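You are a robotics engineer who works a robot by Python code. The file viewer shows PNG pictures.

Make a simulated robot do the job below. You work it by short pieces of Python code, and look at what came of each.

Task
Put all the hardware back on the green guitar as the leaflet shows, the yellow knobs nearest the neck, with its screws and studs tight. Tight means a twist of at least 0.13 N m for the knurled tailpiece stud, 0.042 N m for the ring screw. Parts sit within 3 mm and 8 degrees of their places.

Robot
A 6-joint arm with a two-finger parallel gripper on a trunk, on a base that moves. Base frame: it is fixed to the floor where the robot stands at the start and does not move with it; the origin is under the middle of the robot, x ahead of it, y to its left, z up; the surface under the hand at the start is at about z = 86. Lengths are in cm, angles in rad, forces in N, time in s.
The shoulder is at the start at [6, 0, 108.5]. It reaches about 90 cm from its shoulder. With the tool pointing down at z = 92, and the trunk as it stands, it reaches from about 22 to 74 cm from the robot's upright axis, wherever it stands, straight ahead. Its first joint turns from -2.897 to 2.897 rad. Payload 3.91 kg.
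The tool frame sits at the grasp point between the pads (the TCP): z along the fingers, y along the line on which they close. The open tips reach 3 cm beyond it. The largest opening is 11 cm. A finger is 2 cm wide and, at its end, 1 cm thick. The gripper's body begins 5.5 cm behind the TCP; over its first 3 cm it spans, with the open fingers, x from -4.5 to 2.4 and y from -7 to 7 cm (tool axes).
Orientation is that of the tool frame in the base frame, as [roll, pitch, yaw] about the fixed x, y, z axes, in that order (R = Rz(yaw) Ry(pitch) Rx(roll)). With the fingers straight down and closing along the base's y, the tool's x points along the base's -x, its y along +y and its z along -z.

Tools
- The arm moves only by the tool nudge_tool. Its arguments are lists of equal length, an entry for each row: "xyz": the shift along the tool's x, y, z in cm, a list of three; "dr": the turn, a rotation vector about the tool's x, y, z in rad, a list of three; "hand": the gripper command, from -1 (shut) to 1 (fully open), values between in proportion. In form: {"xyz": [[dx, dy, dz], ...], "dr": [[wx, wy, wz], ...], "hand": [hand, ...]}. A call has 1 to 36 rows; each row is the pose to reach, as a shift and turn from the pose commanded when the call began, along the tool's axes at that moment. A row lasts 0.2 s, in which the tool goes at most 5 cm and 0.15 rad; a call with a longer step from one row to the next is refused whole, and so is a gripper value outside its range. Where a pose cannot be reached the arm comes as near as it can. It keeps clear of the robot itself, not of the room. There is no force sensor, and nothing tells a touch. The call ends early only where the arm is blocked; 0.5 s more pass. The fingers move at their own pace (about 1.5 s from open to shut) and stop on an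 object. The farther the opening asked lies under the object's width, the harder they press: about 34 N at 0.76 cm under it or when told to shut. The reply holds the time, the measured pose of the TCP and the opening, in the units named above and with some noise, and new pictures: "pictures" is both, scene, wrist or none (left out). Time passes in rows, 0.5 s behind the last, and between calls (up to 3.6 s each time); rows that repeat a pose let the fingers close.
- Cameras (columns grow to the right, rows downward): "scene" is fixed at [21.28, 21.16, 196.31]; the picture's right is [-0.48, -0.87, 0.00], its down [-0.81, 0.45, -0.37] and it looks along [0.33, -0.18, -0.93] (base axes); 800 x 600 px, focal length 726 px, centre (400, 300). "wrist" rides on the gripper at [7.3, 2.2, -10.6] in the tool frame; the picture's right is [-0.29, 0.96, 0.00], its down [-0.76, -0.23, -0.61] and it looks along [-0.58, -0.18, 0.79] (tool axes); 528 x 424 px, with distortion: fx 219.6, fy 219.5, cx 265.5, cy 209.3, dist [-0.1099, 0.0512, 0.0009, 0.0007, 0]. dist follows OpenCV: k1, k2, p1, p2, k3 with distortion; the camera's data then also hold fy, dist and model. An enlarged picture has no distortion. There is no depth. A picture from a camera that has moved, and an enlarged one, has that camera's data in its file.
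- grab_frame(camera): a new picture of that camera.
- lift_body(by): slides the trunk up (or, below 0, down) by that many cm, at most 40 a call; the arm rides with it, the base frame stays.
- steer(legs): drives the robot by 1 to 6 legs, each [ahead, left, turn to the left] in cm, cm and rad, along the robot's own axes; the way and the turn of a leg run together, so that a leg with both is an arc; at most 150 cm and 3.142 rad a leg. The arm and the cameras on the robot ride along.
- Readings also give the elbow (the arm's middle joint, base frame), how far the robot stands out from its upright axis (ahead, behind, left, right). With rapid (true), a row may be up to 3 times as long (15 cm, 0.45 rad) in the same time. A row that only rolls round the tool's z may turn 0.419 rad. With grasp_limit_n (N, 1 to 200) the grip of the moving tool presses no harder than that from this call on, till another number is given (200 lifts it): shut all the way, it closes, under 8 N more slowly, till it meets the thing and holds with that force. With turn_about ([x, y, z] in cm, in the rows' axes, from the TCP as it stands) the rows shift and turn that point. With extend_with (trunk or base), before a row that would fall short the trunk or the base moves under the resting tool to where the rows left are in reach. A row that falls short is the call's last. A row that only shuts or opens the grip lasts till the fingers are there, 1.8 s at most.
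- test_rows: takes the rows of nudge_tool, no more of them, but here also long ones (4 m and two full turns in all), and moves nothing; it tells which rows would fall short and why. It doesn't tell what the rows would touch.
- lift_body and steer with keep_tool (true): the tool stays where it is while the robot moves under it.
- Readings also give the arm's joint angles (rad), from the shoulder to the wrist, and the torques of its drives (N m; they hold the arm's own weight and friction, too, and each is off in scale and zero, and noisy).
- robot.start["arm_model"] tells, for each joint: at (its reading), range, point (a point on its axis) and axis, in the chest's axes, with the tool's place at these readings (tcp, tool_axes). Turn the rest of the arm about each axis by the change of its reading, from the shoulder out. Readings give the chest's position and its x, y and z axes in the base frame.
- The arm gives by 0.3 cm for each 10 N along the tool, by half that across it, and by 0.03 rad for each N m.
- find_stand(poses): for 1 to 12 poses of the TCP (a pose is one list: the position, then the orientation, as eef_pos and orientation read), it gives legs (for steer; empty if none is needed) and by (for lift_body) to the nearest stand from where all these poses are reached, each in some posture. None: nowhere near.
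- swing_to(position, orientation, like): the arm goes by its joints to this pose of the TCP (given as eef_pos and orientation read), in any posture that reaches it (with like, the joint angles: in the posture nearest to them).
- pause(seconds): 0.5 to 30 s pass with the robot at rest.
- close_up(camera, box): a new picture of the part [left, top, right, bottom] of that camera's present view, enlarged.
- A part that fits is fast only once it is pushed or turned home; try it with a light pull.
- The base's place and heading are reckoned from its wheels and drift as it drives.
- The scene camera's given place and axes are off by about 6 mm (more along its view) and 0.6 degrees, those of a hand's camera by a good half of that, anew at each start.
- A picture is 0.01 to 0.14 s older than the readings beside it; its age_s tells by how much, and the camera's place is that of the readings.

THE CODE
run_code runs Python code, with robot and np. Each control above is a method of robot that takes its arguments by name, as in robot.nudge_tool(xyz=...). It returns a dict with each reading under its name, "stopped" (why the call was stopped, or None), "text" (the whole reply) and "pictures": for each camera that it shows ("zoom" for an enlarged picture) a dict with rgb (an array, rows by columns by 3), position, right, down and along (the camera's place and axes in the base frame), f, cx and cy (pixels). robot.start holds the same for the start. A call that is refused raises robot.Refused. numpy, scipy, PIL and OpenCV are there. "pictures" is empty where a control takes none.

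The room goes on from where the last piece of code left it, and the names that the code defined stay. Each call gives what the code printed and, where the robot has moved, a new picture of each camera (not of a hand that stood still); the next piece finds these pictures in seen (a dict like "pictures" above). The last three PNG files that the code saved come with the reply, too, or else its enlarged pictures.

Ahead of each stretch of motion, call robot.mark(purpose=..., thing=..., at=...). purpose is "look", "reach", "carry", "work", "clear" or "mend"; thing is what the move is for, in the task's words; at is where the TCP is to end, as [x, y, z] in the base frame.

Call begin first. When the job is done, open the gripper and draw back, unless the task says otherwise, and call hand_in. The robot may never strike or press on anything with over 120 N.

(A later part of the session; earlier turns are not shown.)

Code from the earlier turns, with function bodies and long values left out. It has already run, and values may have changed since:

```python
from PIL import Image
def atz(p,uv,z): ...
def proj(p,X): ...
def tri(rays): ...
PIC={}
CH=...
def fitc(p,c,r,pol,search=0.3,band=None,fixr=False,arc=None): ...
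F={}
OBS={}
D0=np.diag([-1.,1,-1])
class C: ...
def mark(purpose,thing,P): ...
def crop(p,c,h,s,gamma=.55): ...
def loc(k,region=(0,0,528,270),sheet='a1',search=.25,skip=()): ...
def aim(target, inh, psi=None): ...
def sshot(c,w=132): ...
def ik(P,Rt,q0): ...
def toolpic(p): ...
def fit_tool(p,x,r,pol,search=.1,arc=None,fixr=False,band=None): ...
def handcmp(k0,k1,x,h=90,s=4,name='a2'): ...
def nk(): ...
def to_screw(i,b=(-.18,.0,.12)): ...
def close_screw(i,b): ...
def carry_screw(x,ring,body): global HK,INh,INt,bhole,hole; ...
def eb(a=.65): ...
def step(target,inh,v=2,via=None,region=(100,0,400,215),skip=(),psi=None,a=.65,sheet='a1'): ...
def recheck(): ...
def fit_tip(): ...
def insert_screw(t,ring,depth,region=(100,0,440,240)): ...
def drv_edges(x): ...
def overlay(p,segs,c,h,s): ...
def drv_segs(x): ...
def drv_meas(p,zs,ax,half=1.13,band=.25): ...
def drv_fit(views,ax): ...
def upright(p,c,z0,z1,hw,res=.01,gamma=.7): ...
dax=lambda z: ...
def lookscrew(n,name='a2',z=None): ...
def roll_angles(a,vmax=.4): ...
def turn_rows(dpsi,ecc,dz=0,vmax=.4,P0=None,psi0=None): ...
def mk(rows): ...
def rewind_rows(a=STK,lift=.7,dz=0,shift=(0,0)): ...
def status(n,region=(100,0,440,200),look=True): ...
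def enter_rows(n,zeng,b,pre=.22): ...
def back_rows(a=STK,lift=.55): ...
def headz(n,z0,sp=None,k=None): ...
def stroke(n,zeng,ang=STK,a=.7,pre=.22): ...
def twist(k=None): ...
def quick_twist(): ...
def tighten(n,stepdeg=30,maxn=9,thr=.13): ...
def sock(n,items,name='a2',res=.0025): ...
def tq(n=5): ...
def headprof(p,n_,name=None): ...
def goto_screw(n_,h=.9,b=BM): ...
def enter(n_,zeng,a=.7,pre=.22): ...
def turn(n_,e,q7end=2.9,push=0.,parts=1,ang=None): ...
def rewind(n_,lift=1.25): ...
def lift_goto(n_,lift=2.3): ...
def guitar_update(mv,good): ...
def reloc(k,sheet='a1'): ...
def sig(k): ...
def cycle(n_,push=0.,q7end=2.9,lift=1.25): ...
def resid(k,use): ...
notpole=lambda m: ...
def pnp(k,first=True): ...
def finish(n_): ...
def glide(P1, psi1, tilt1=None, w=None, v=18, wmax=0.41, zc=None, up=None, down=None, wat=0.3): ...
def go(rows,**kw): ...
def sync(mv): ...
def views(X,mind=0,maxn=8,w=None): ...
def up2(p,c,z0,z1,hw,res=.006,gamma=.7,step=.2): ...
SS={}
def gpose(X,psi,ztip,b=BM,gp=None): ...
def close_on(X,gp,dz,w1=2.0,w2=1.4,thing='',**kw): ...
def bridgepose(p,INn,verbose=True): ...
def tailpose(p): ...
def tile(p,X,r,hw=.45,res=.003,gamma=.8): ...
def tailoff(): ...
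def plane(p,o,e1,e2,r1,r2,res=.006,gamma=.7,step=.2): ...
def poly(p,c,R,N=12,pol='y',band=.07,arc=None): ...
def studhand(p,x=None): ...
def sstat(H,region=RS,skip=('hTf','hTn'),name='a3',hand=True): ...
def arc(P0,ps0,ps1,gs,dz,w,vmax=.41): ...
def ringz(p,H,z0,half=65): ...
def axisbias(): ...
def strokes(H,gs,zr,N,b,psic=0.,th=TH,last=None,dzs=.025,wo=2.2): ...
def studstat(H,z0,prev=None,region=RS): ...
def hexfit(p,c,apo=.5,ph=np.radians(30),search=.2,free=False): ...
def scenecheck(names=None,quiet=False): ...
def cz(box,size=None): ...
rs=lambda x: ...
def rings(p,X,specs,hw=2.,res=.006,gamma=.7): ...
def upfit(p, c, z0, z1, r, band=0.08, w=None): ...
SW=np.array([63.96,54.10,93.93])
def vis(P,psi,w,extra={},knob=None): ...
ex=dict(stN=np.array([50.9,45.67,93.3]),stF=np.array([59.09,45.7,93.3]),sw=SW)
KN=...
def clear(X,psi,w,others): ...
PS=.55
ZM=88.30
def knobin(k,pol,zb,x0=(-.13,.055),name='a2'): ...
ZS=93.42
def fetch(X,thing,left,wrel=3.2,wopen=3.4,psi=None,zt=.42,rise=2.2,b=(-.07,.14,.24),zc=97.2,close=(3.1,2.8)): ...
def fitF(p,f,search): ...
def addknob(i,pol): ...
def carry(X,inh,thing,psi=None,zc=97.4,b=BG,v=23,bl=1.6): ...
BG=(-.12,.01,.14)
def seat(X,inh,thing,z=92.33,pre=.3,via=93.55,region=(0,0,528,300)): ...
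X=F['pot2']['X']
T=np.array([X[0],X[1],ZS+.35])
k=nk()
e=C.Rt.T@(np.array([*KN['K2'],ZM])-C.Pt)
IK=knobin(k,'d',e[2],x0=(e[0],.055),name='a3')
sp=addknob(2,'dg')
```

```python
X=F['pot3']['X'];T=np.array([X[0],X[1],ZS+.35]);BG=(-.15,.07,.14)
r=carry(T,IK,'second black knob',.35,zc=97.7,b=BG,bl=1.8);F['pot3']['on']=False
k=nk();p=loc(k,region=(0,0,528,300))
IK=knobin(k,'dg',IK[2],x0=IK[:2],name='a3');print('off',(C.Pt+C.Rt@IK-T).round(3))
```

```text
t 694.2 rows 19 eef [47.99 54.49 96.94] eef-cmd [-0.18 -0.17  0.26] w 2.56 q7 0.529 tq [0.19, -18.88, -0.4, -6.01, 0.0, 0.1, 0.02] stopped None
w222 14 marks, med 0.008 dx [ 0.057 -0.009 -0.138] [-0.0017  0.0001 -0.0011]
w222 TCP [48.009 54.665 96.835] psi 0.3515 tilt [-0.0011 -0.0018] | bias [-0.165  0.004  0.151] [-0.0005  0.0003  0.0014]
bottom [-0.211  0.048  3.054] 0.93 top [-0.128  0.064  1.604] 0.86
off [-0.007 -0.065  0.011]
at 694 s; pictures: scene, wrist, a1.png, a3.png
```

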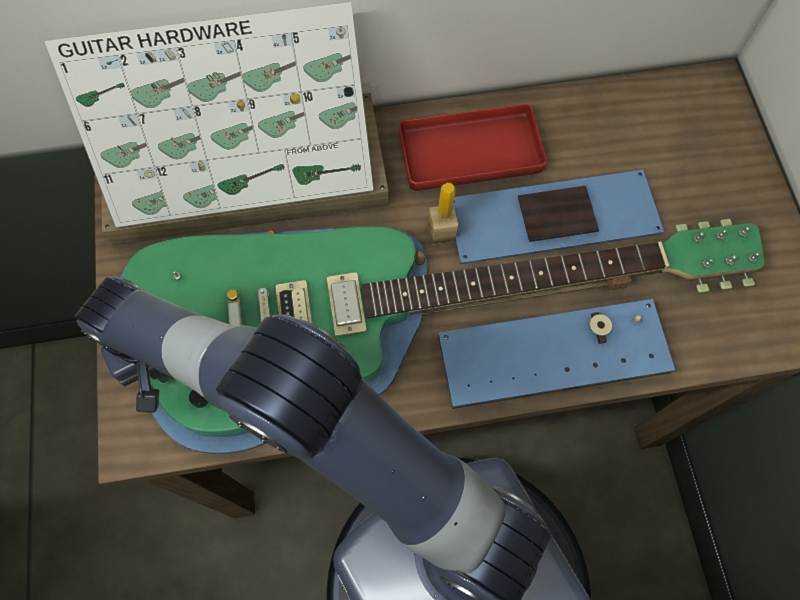

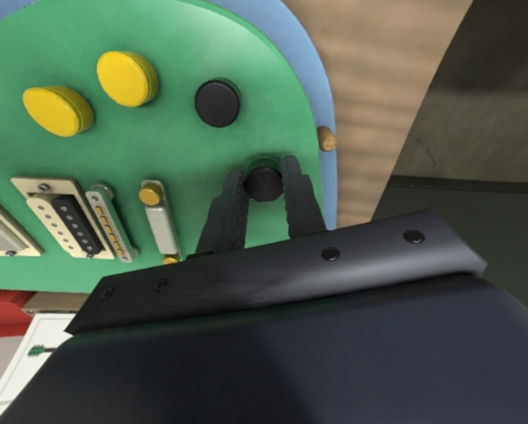

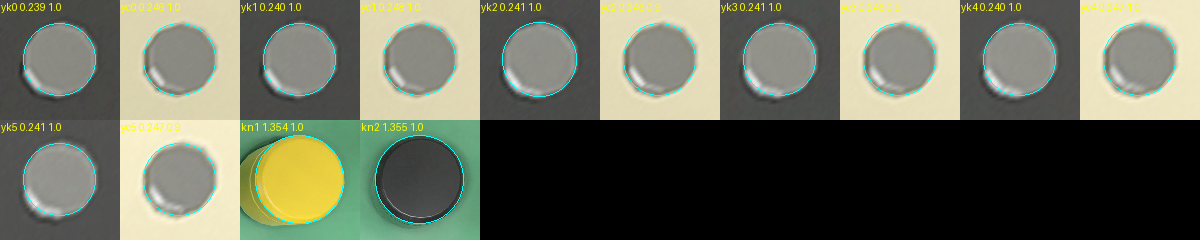

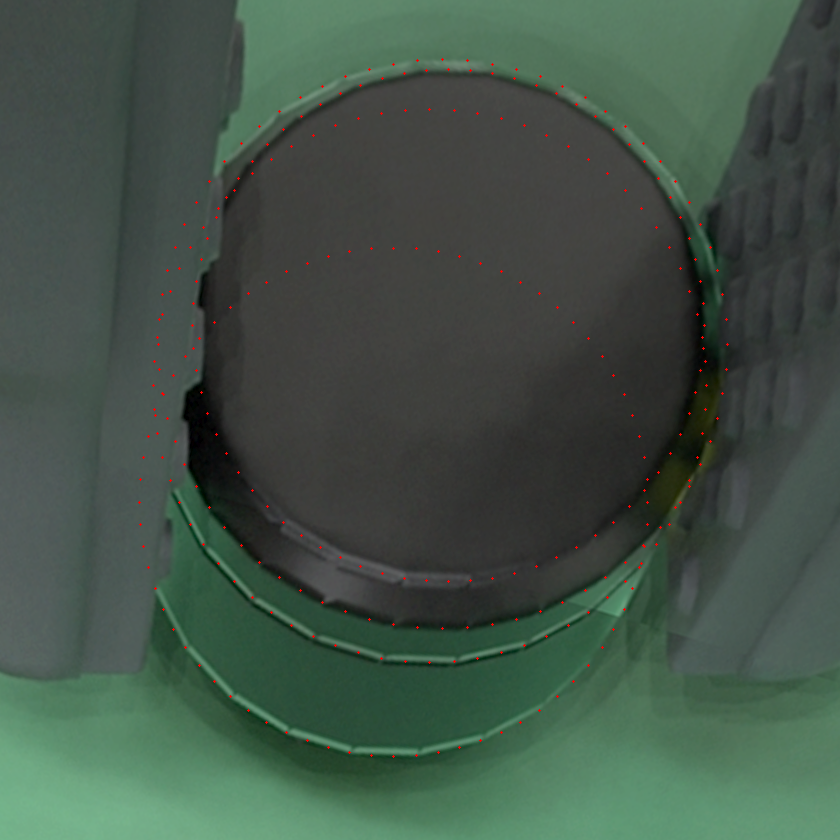

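```python
k,e=seat(X,IK,'second black knob')
I2=knobin(k,'dg',IK[2],x0=IK[:2],name=None);print('knob bottom',(C.Pt+C.Rt@IK).round(3),X)
Wc=F['washer']['X']
SS['wa']=sshot(Wc);SS['tip']=sshot(np.array([46.5,-16.3,89.]))
for kk,p in (('w221',PIC['w221']),('w215',PIC['w215']),('s',SS['wa'])):
    d=Wc-p['position'];az=np.degrees(np.arctan2(d[1],d[0]))
    q=fitc(p,Wc,1.7,'y',0,arc=(az-85,az+85));h=fitc(p,Wc,.65,'d',0,arc=(az+95,az+265));print(kk,q,h)
Image.fromarray(np.hstack([rings(p,Wc,[(Wc,1.7,89.285),(Wc,.65,89.285),(Wc,1.7,89.085)],hw=3.2,res=.009) for p in(PIC['w221'],PIC['w215'],SS['wa'])])).save('a2.png')
Tp=np.array([46.5,-16.3,89.])
Image.fromarray(np.hstack([up2(PIC['w221'],Tp,87.6,90.8,1.,res=.004),up2(PIC['w1'],Tp,86.6,91.8,1.,res=.0065),up2(SS['tip'],Tp,86.6,91.8,1.,res=.0065)][:1])).save('a3.png')
```

```text
t 695.8 rows 7 eef [48.   54.72 95.29] eef-cmd [-0.17  0.02  0.35] w 2.56 q7 0.529 tq [0.08, -14.91, -0.34, -4.48, -0.12, -0.13, 0.06] stopped None
w223 14 marks, med 0.008 dx [ 0.077  0.077 -0.074] [-0.0024 -0.0011  0.0011]
w223 TCP [48.043 54.7   95.355] psi 0.3517 tilt [-0.0001  0.0001] | bias [-0.13  -0.007  0.418] [0.0005 0.0022 0.0016]
   off target [ 0.021 -0.028  0.27 ]
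bottom [-0.21   0.049  3.054] 0.68 top [-0.126  0.064  1.604] 0.83
knob bottom [48.182 54.81  92.3  ] [48.16105783 54.83785451 92.225     ]
w221 {'c': array([ 46.38354244, -10.15981121,  89.2849443 ]), 'r': np.float64(1.697426976628307), 'inl': 1.0, 'con': 37.747568192060285} {'c': array([ 46.38415358, -10.16026809,  89.2849443 ]), 'r': np.float64(0.6519047656723357), 'inl': 1.0, 'con': 108.34411729162271}
w215 {'c': array([ 46.37924914, -10.15721583,  89.2849443 ]), 'r': np.float64(1.693223672686736), 'inl': 1.0, 'con': 43.51942810450517} {'c': array([ 46.37934987, -10.1569429 ,  89.2849443 ]), 'r': np.float64(0.6510073472238977), 'inl': 1.0, 'con': 109.96082413990273}
s {'c': array([ 46.38291174, -10.16105045,  89.2849443 ]), 'r': np.float64(1.6980934109419972), 'inl': 1.0, 'con': 23.85969845796754} {'c': array([ 46.38467073, -10.16208166,  89.2849443 ]), 'r': np.float64(0.6491626418962834), 'inl': 1.0, 'con': 79.520575777449}
at 696 s; pictures: scene, wrist, a1.png, a3.png
```

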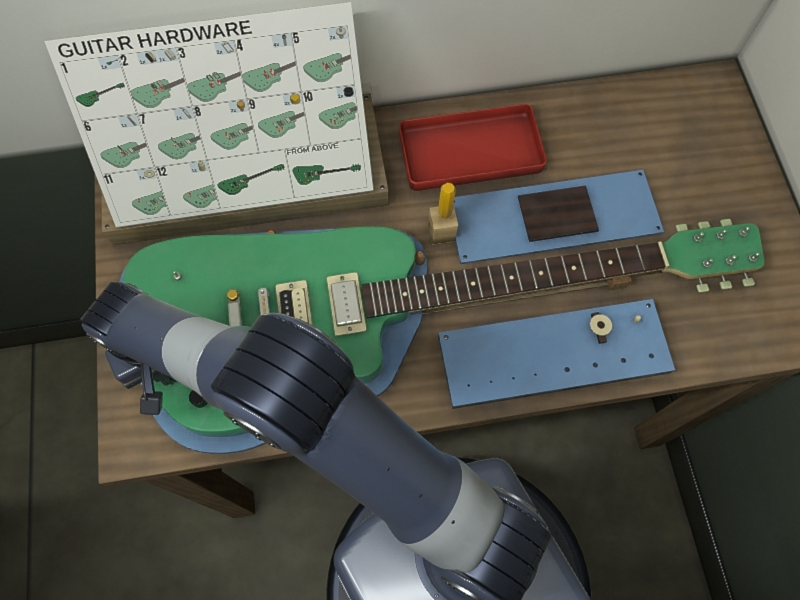

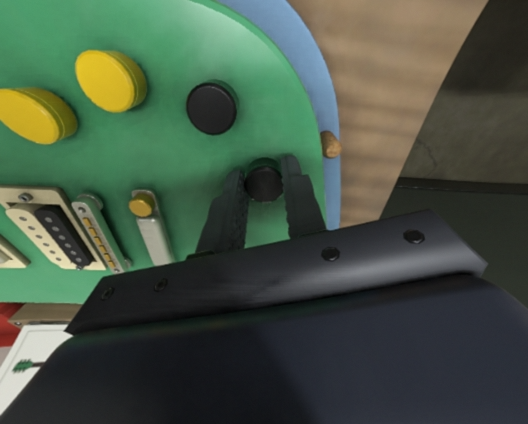

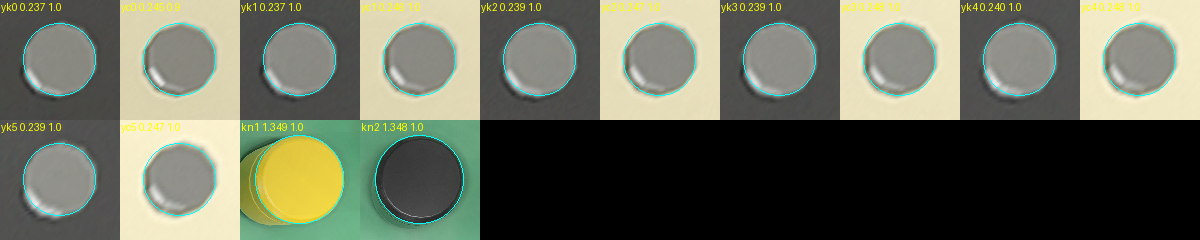

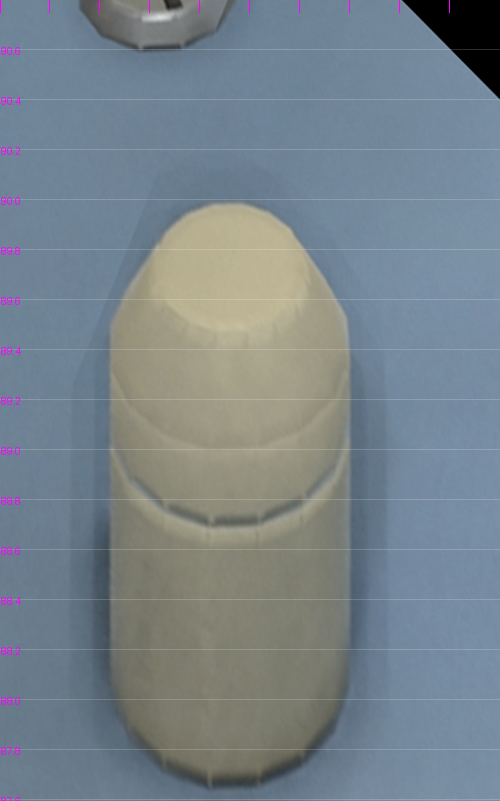

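```python
Wc=np.array([46.383,-10.16,89.285]);F['washer']['X']=Wc
Image.fromarray(np.hstack([rings(p,Wc,[(Wc,1.7,89.285),(Wc,.65,89.285),(Wc,1.7,89.085)],hw=3.2,res=.011) for p in(PIC['w221'],PIC['w215'],SS['wa'])])).save('a1.png')
A=[];y=[]
for p,z0,z1 in((PIC['w221'],88.2,89.2),(SS['tip'],88.6,89.2)):
    nn,o,r=upfit(p,Tp,z0,z1,.48,band=.2,w=CH['y']);print(nn,o,r);A.append(nn[:2]);y.append(nn[:2]@Tp[:2]+o)
print(np.linalg.solve(A,y))
# top face by triangulation
rs=[]
for p in(PIC['w221'],SS['tip']):
    q=fitc(p,[46.56,-16.25,89.8],.3,'l',.3);print(q);rs.append((p['position'],(q['c']-p['position'])/np.linalg.norm(q['c']-p['position'])))
Xt,e=tri(rs);print(Xt,e)
Image.fromarray(np.hstack([rings(p,np.array([Xt[0],Xt[1],89.]),[(Xt,.48,88.3),(Xt,.48,89.2),(Xt,.48,89.5),(Xt,.3,89.8)],hw=1.5,res=.004) for p in(PIC['w221'],SS['tip'])])).save('a2.png')
```

```text
[-0.85059359 -0.52582368  0.        ] -0.08024446990781947 0.4777996214522135
[-0.80072904 -0.59902671  0.        ] -0.10265755669236926 0.4721371250786614
[ 46.43319629 -16.03932844]
{'c': array([ 46.52678834, -16.19124685,  89.8       ]), 'r': np.float64(0.3020968407013602), 'inl': 0.6444444444444445, 'con': 33.70213649631422}
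{'c': array([ 46.49242553, -16.12148801,  89.8       ]), 'r': np.float64(0.3105532760849719), 'inl': 0.9555555555555556, 'con': 24.953452498634388}
[ 46.45557371 -16.07478314  89.91615815] [0.001, 0.001]
at 696 s; pictures: a1.png, a2.png
```

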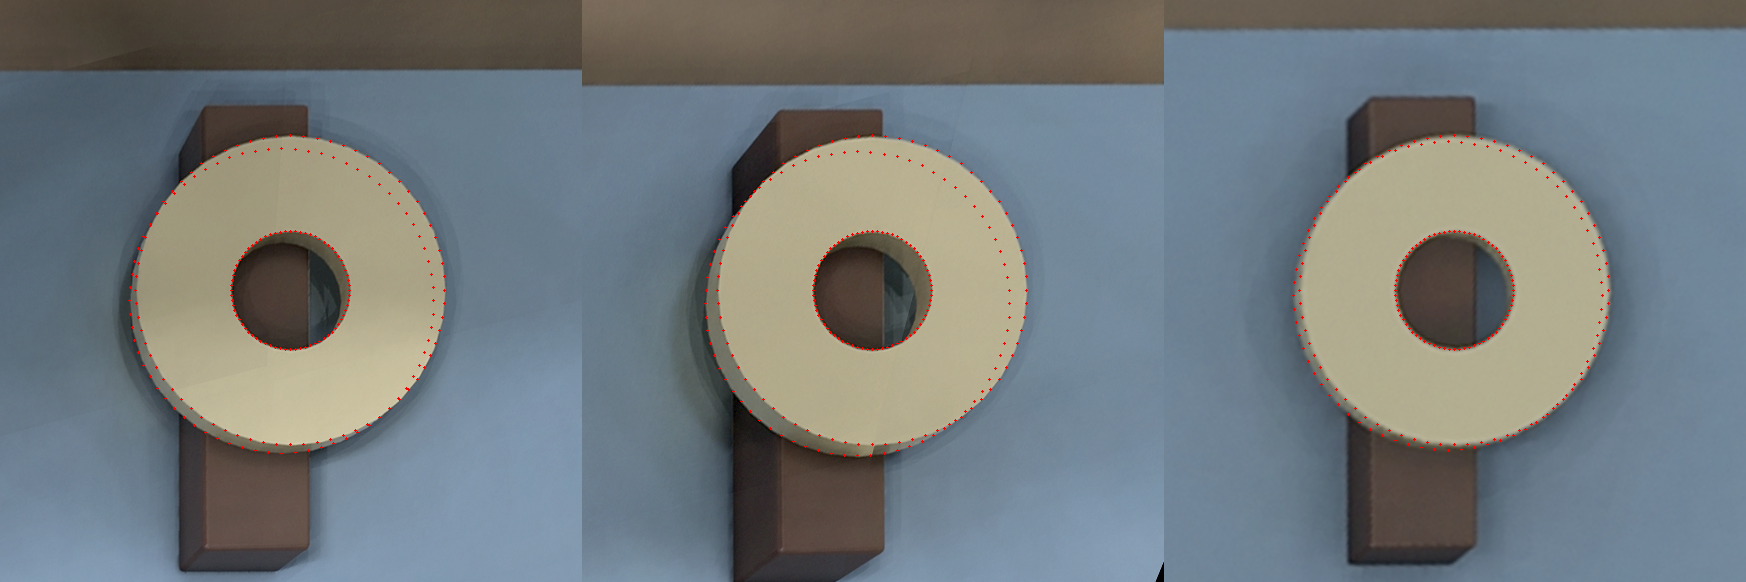

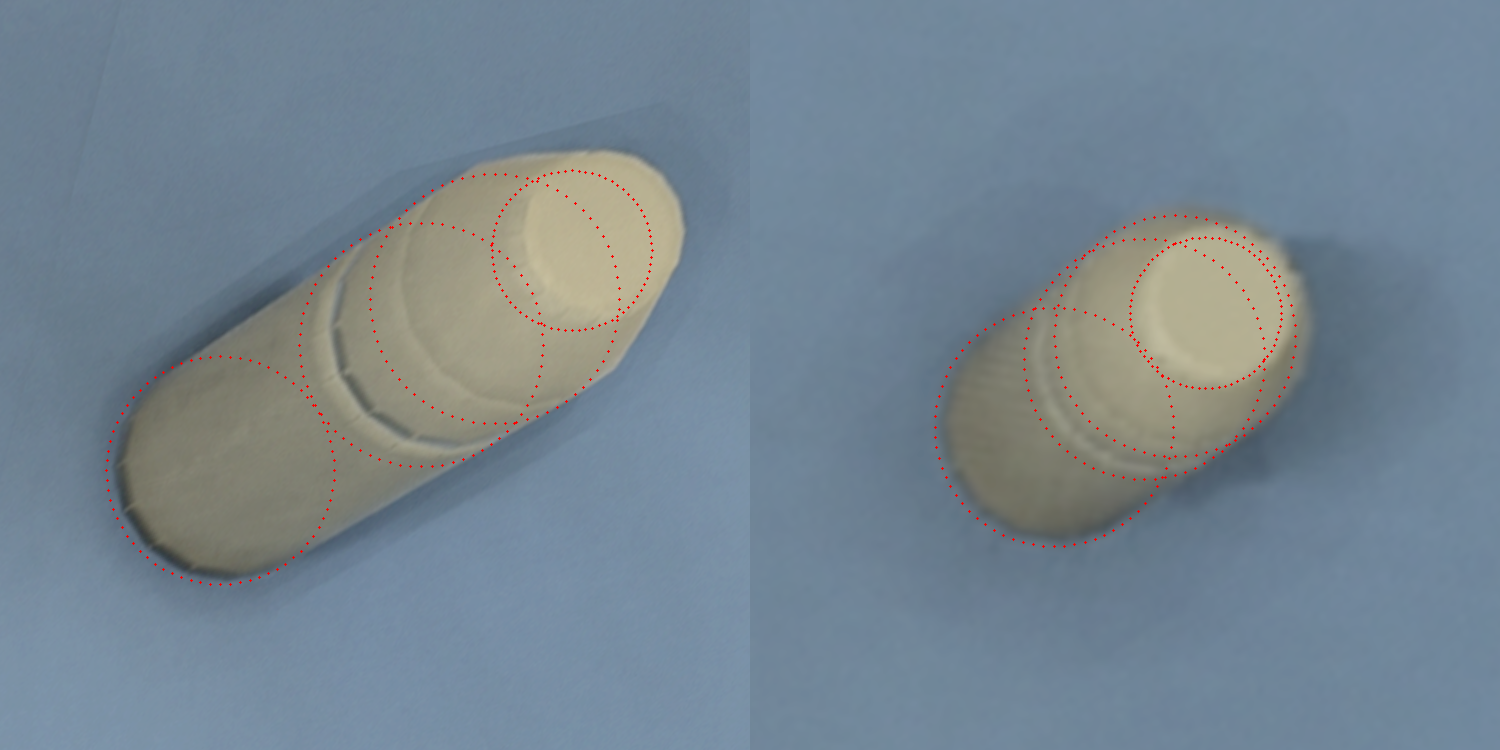

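```python
TP=np.array([46.465,-16.088,88.29])
for psi in(-.4,0,.3,.6,.9,1.2,1.5):
    o=[vis(np.array([SW[0],SW[1],z]),psi,3.4,ex) for z in(97,95.2)]
    print(psi,[(len(a),[n for n in a if n[:2] not in('nq','yk','yc')]) for a in o])
for psi in (0,.7):
    t=robot.test_rows(**mk([(np.array([SW[0],SW[1],98.]),psi,C.tilt,3.),(np.array([SW[0]+.3,SW[1]+.3,94.6]),psi,C.tilt,3.)]));print(t['text'][:600])
print(vis(np.array([46.4,-10.2,91.9]),0,4.2),vis(np.array([46.4,-16.1,91.5]),0,1.6),vis(np.array([46.4,-16.1,91.5]),.6,1.6))
```

```text
-0.4 [(13, ['stN', 'stF']), (9, ['stF'])]
0 [(2, ['stF']), (1, ['stF'])]
0.3 [(1, ['stF']), (1, ['stF'])]
0.6 [(1, ['stF']), (1, ['stF'])]
0.9 [(0, []), (0, [])]
1.2 [(0, []), (0, [])]
1.5 [(0, []), (0, [])]
every row is in reach
every row is in reach
['nmsR', 'ph0', 'ph1', 'sh0', 'sh1'] ['washer', 'ph1', 'sh0', 'sh1'] ['washer', 'ph0', 'ph1', 'sh0', 'sh1']
at 696 s; pictures: scene, wrist
```

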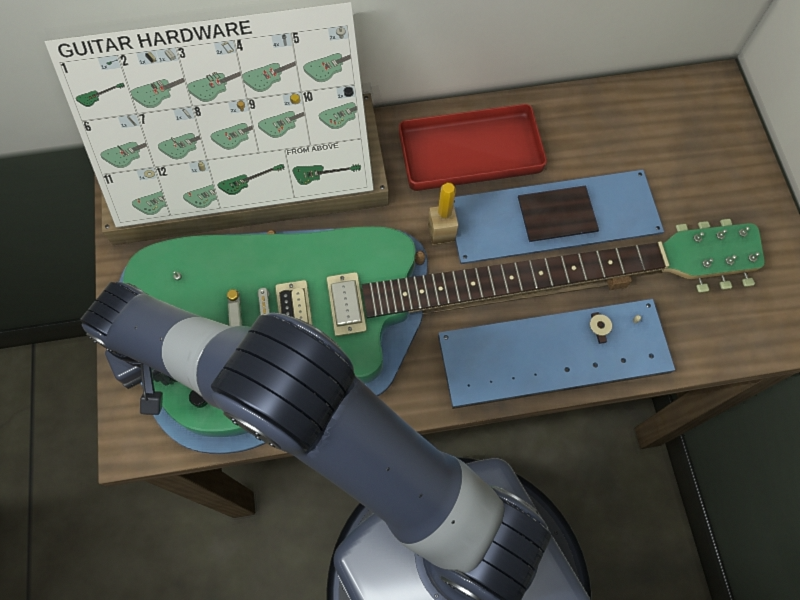

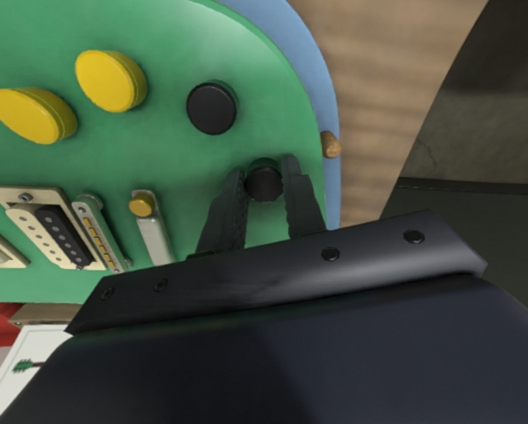

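```python
S0=dict(PIC['s0']);S0.update(f=726.1,cx=400,cy=300)
for q in((117,226),(373,190),(110,243)): print([atz(S0,np.array(q,float),z).round(1) for z in(87,90,93)])
for psi in(-.5,-.65,-.8):
    o=[vis(np.array([SW[0],SW[1],z]),psi,3.4,ex) for z in(97,95.2)]
    print(psi,[(len(a),[n for n in a if n[:2] not in('nq','yk','yc')]) for a in o])
r=fetch(Wc[:2],'washer','second black knob',rise=2.5,psi=0.,wopen=4.2,zt=89.0-ZM,b=(-.09,.11,.13),zc=97.3,close=None)
k=nk();p=loc(k,region=(0,0,528,270),skip=('washer',))
e=C.Rt.T@(Wc-C.Pt);print(e)
Image.fromarray(crop(p,proj(p,C.Pt+C.Rt@np.array([0,0,2.6])),300,2,.7)).save('a2.png')
sp=addknob(3,'dg')
Image.fromarray(rings(sp,np.array([*F['pot3']['X'][:2],93.2]),[(F['pot3']['X'],r_,92.32+z_) for r_,z_ in((1.35,0),(1.35,1.45),(1.2,1.6))],hw=2.2,res=.008)).save('a3.png')
```

```text
[array([77.4, 65. , 87. ]), array([75.6, 64. , 90. ]), array([73.9, 63. , 93. ])]
[array([77.3, 21.4, 87. ]), array([75.6, 21.6, 90. ]), array([73.8, 21.7, 93. ])]
[array([74.3, 66.3, 87. ]), array([72.7, 65.2, 90. ]), array([71. , 64.1, 93. ])]
-0.5 [(12, ['stN', 'stF']), (12, ['stF'])]
-0.65 [(8, ['stN', 'stF']), (9, ['stN', 'stF'])]
-0.8 [(4, ['stN', 'stF']), (3, ['stN', 'stF'])]
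t 696.6 rows 1 eef [48.04 54.82 95.06] eef-cmd [-0.13  0.12  0.12] w 3.24 q7 0.529 tq [0.19, -19.95, -0.38, -5.7, -0.07, 0.0, 0.07] stopped None
t 702.3 rows 23 eef [ 46.2  -10.32  91.88] eef-cmd [-0.14  0.    0.16] w 4.25 q7 -0.731 tq [-0.14, -15.18, -0.56, -4.5, -0.05, 0.01, 0.07] stopped None
w224 6 marks, med 0.002 dx [-0.082  0.012 -0.046] [ 0.0001 -0.     -0.001 ]
w224 TCP [ 46.08  -10.263  91.798] psi 0.0024 tilt [-0.0019 -0.0069] | bias [-0.263  0.062  0.078] [-0.0014 -0.0048  0.0024]
[-0.28592485  0.10742171  2.51495305]
knob 3 [0.026 0.017] 1.337 1.0
at 702 s; pictures: scene, wrist, a1.png, a2.png, a3.png
```

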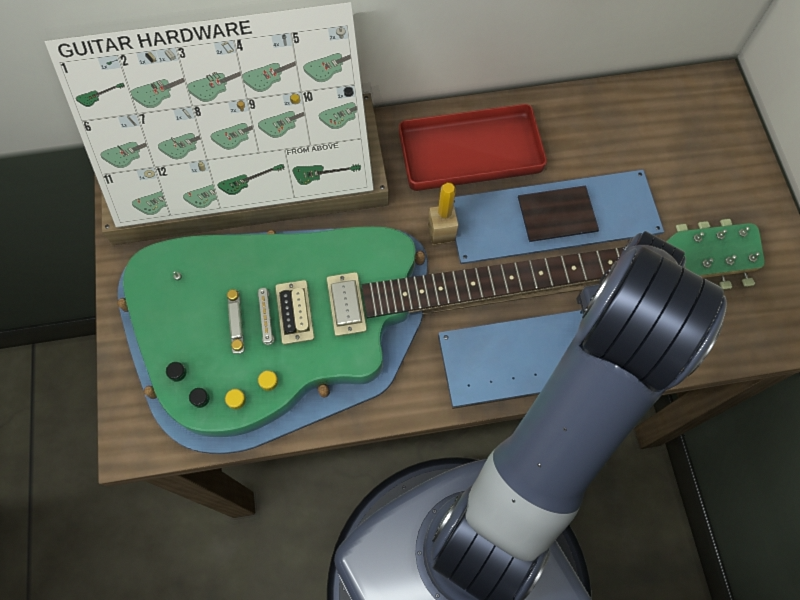

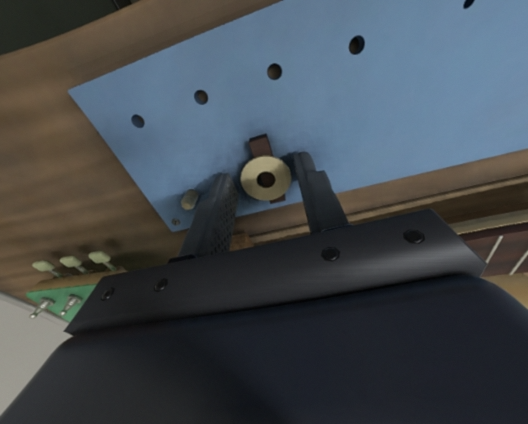

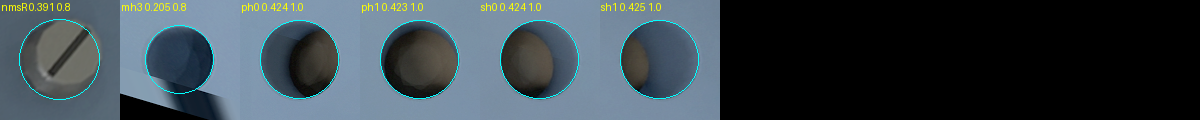

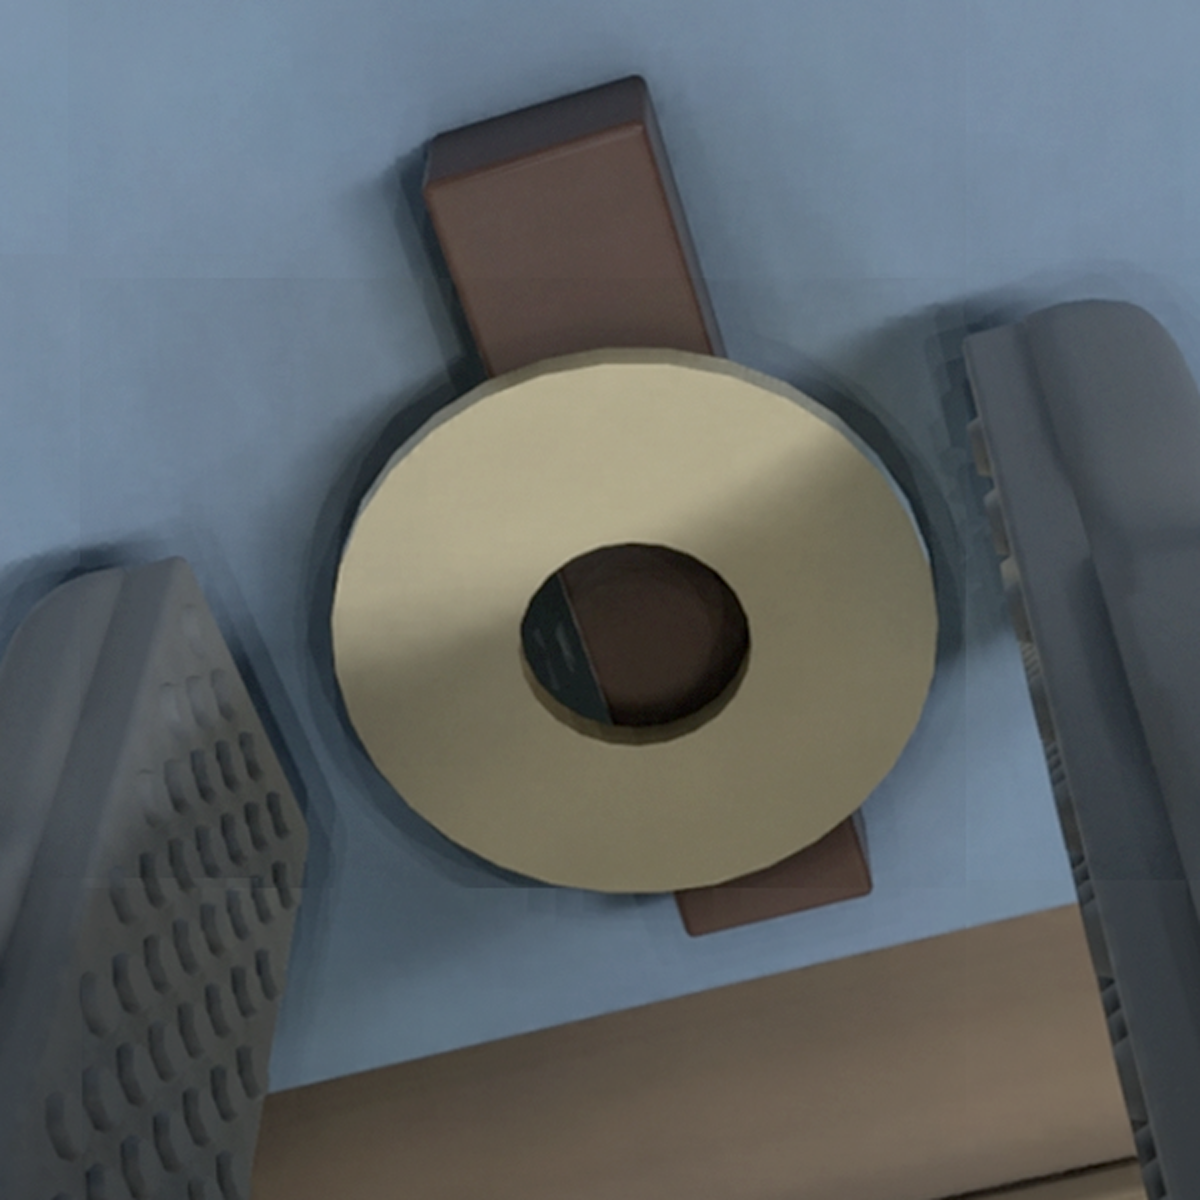

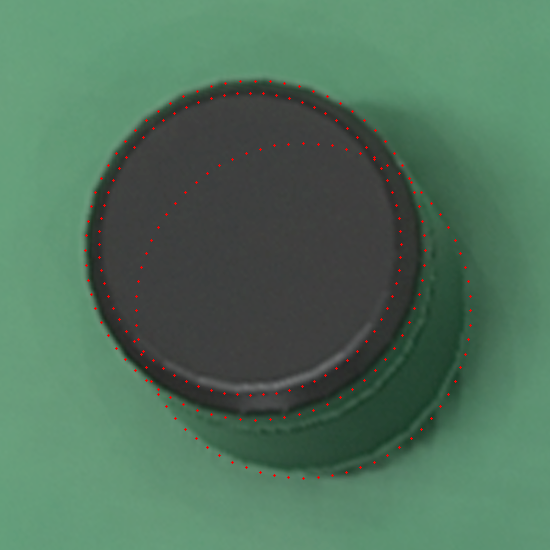

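```python
F['washer']['on']=False
mv=scenecheck([m for m in F if F[m]['on'] and (m[:3] in('dot',) or m[:2] in('nq','yk','yc'))],quiet=True);print(np.mean(list(mv.values()),0),np.abs(list(mv.values())).max())
r=close_on(Wc,np.array([-.17,.035,2.5]),0,3.8,3.5,'washer')
k=nk();p=loc(k,region=(0,0,528,270))
def washin(k,zt,x0=(-.15,.05),name='a3',pol='y'):
    p=PIC[k];tp=toolpic(p)
    o,qo=fit_tool(p,[x0[0],x0[1],zt],1.7,pol,search=0,arc=(-55,45),fixr=True,band=.2)
    h,qh=fit_tool(p,[x0[0],x0[1],zt],.65,'d',search=0,arc=(80,250),fixr=False,band=.2)
    print('outer',o.round(3),round(qo['inl'],2),'hole',h.round(3),round(qh['r'],3),round(qh['inl'],2))
    c=D0@h
    if name: Image.fromarray(rings(tp,c,[(c,1.7,c[2]),(c,1.7,c[2]-.2),(c,.65,c[2]),(c,.65,c[2]-.2)],hw=2.3,res=.005)).save(name+'.png')
    return np.array([h[0],h[1],zt+.2])
e=C.Rt.T@(Wc-C.Pt);print(e);IW=washin(k,e[2],e[:2])
```

```text
[-0.00029733 -0.00008634] 0.0034931155396833447
t 703.1 rows 3 eef [ 46.4  -10.34  91.79] eef-cmd [-0.06 -0.09  0.08] w 3.24 q7 -0.726 tq [-0.21, -15.14, -0.22, -4.58, -0.01, 0.12, 0.03] stopped None
w225 5 marks, med 0.002 dx [-0.121  0.014 -0.057] [-0.0003 -0.0003 -0.0002]
w225 TCP [ 46.316 -10.103  91.803] psi 0.0026 tilt [-0.0019 -0.005 ] | bias [-0.143  0.149  0.097] [-0.0013 -0.0029  0.0026]
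[-0.0542827  -0.05301171  2.51825899]
outer [-0.073  0.062  2.518] 1.0 hole [-0.083  0.063  2.518] 0.652 1.0
at 703 s; pictures: scene, wrist, a1.png, a3.png
```

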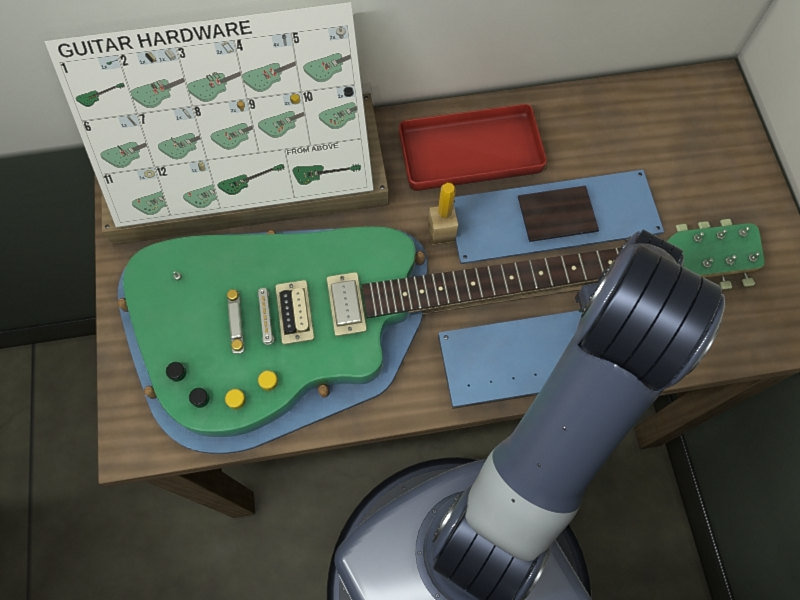

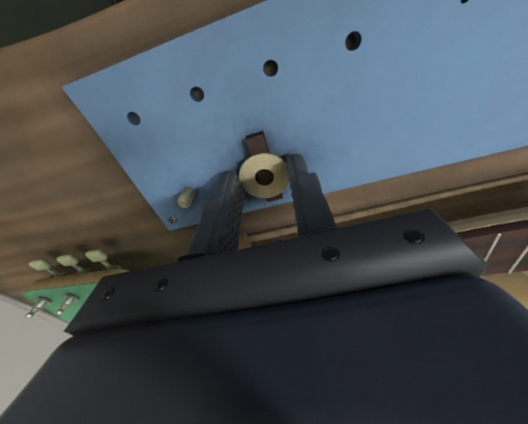

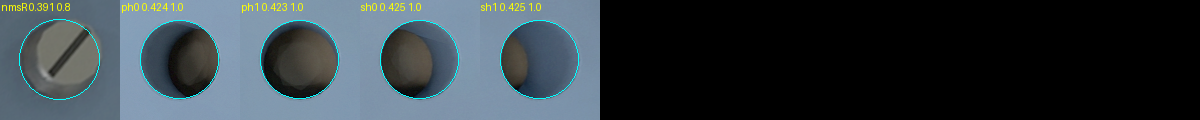

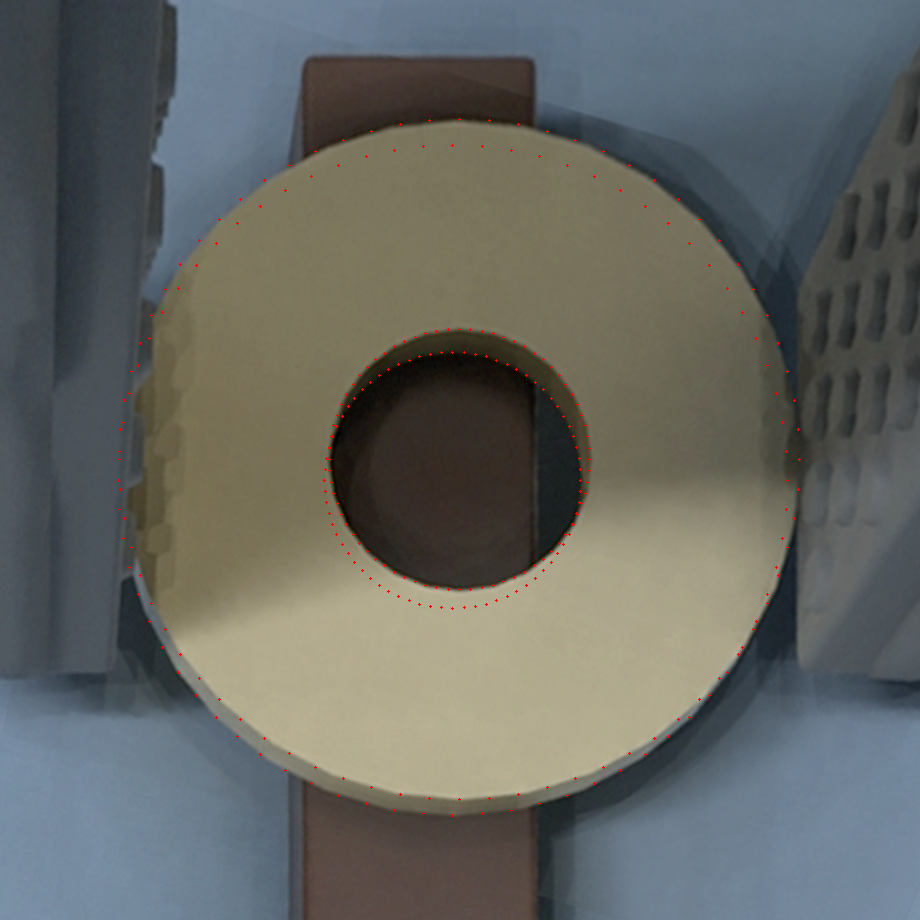

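```python
sp=sshot(SW);SS['sw3']=sp
CH['rg']=np.array([1.,-1.,0])
q=fitc(sp,SW,.125,'l',.15);print('lever top',q)
q=fitc(sp,[SW[0],SW[1],92.52],.45,'l',0,arc=(100,330));print('collar top',q)
for n,X in (('stN',[50.91,45.67,93.2]),('stF',[59.09,45.7,93.2])):
    F[n]=f=dict(X=np.array(X),r=.785,pol='r',grp='stud',on=True,knob=True)
    s=sshot(f['X']);q=fitF(s,f,0);print(n,q);f['X']=q['c'];f['r']=q['r']
    for kk in('w222','w219'):
        try: print('   ',kk,fitF(PIC[kk],f,0))
        except Exception as ex_: print(ex_)
Image.fromarray(rings(sp,np.array([SW[0],SW[1],92.8]),[(SW,.6,91.923),(SW,.6,92.37),(SW,.45,92.52),(SW,.2,92.52),(SW,.12,93.93)],hw=1.2,res=.004)).save('a2.png')
T=np.array([SW[0],SW[1],94.3]);BG=(-.17,.05,.12)
r=carry(T,IW,'washer',-.5,zc=97.7,b=BG,bl=2.2)
k=nk();p=loc(k,region=(0,0,528,300))
IW=washin(k,IW[2]-.2,IW[:2]);print('off',(C.Pt+C.Rt@IW-T).round(3))
```

```text
lever top {'c': array([63.92294456, 54.10708234, 93.93      ]), 'r': np.float64(0.12297174152557676), 'inl': 1.0, 'con': 26.83004713761007}
collar top {'c': array([63.89070353, 54.09459656, 92.52      ]), 'r': np.float64(0.45171671273908987), 'inl': 0.7222222222222222, 'con': 38.626262195021816}
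stN {'c': array([50.90434996, 45.67046019, 93.2       ]), 'r': np.float64(0.8130297602160685), 'inl': 0.9555555555555556, 'con': 46.38268182640051}
    w222 None
    w219 None
stF {'c': array([59.09521799, 45.70606859, 93.2       ]), 'r': np.float64(0.810979478972771), 'inl': 0.9555555555555556, 'con': 56.12789813507178}
    w222 None
    w219 None
t 708.2 rows 21 eef [63.82 54.17 97.16] eef-cmd [-0.21  0.13  0.26] w 3.24 q7 1.169 tq [0.18, -24.14, -0.32, -6.48, 0.02, -0.02, 0.04] stopped None
w226 18 marks, med 0.008 dx [ 0.107  0.052 -0.042] [-0.0021 -0.0005 -0.    ]
w226 TCP [63.779 54.279 97.155] psi -0.4969 tilt [0.0019 0.0023] | bias [-0.249  0.244  0.257] [ 0.0006 -0.0006  0.0057]
outer [-0.08   0.071  2.518] 1.0 hole [-0.085  0.072  2.518] 0.651 1.0
off [-0.079  0.206  0.136]
at 708 s; pictures: scene, wrist, a2.png, a1.png, a3.png
```

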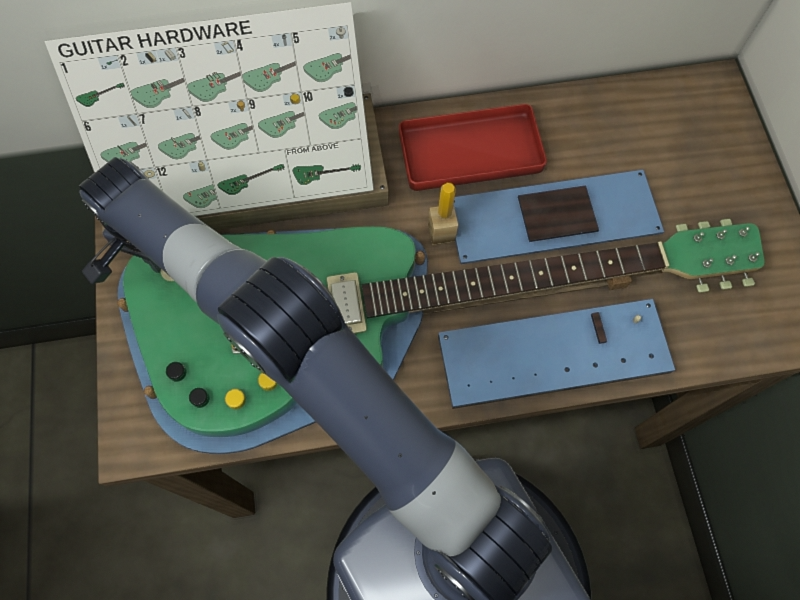

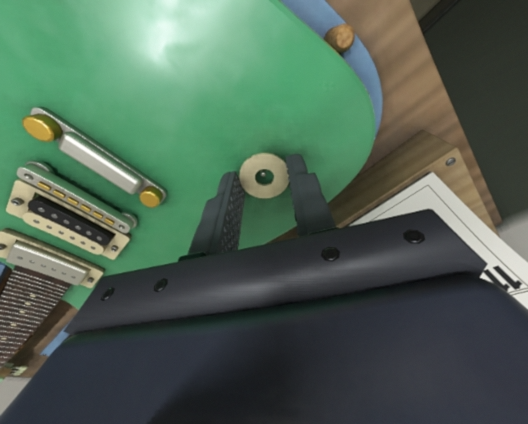

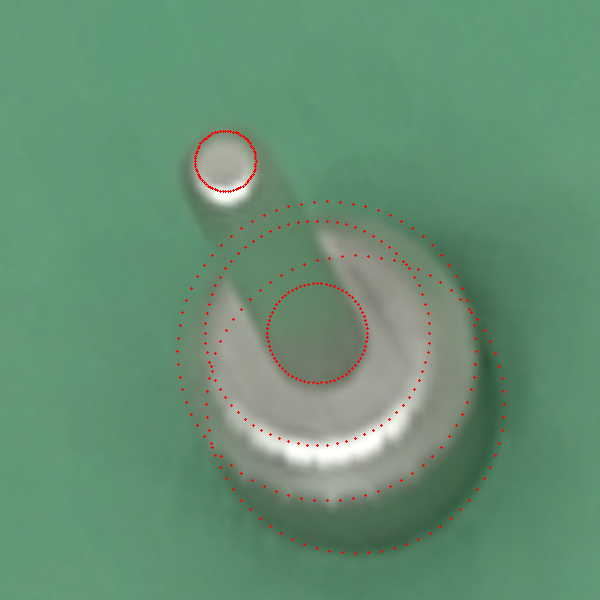

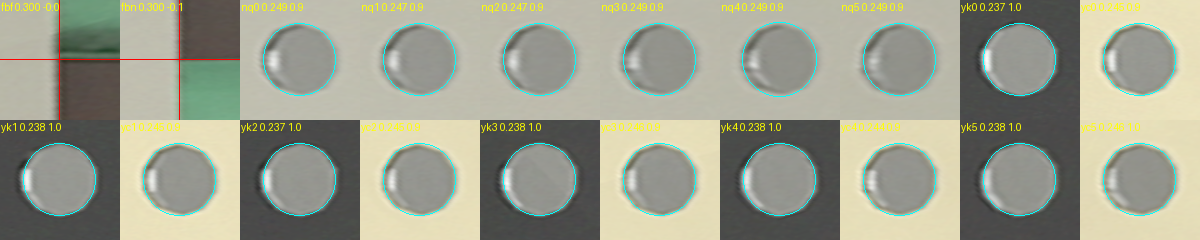

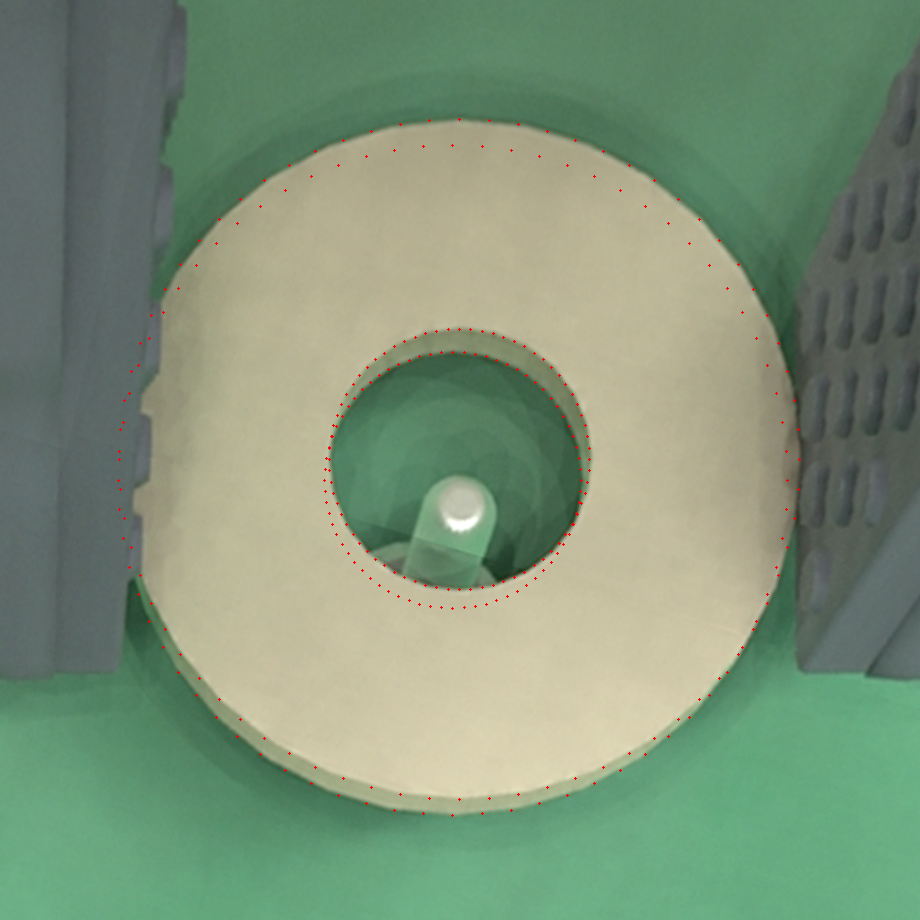

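```python
p=PIC['w226'];q=fitc(p,SW,.125,'l',.15);print(q)
sp=SS['sw3'];qs=fitc(sp,SW,.125,'l',.15)
rs=[(a['position'],(b['c']-a['position'])/np.linalg.norm(b['c']-a['position'])) for a,b in((p,q),(sp,qs))];print(tri(rs))
# studs as landmarks, also at flat angles: top face
for n in('stN','stF'): print(n,fitc(p,[*F[n]['X'][:2],93.3],.72,'r',0,arc=(-140,-20),fixr=True),F[n]['X'])
L=np.array([63.93,54.10])
BM=np.array([-.2,.15,.18])
mark('carry','washer',aim([*L,92.7],IW)['P']+C.bias)
k,e=step([*L,92.72],IW,v=3,via=[*L,94.0],region=(0,0,528,300),a=.6)
IW=washin(k,IW[2]-.2,IW[:2])
p=PIC[k];Image.fromarray(rings(p,np.array([*L,92.8]),[(L,.6,92.37),(L,.45,92.52),(L,.2,92.52),(L,.12,93.93)],hw=1.3,res=.003)).save('a2.png')
```

```text
{'c': array([63.94556184, 54.11476753, 93.93      ]), 'r': np.float64(0.1384040793534987), 'inl': 0.7, 'con': 34.702303031020065}
(array([63.94195181, 54.11104965, 93.91258695]), [0.01, 0.01])
stN {'c': array([50.91735669, 45.63464624, 93.3       ]), 'r': 0.72, 'inl': 0.5666666666666667, 'con': 80.88483740154899} [50.90434996 45.67046019 93.2       ]
stF {'c': array([59.0830383 , 45.67129344, 93.3       ]), 'r': 0.72, 'inl': 0.7333333333333333, 'con': 69.06864995956583} [59.09521799 45.70606859 93.2       ]
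t 709.8 rows 7 eef [63.97 53.85 95.43] eef-cmd [-0.08 -0.02  0.22] w 3.24 q7 1.164 tq [-0.02, -23.36, -0.59, -6.8, 0.03, -0.06, 0.1] stopped None
w227 17 marks, med 0.007 dx [-0.115 -0.109 -0.034] [-0.0022  0.0005 -0.0018]
w227 TCP [63.85  53.921 95.401] psi -0.4994 tilt [0.0006 0.0041] | bias [-0.207  0.055  0.188] [-0.0008  0.0012  0.0032]
   off target [ 0.018 -0.155 -0.038]
outer [-0.08   0.07   2.518] 1.0 hole [-0.085  0.073  2.518] 0.651 0.87
at 710 s; pictures: scene, wrist, a1.png, a3.png, a2.png
```

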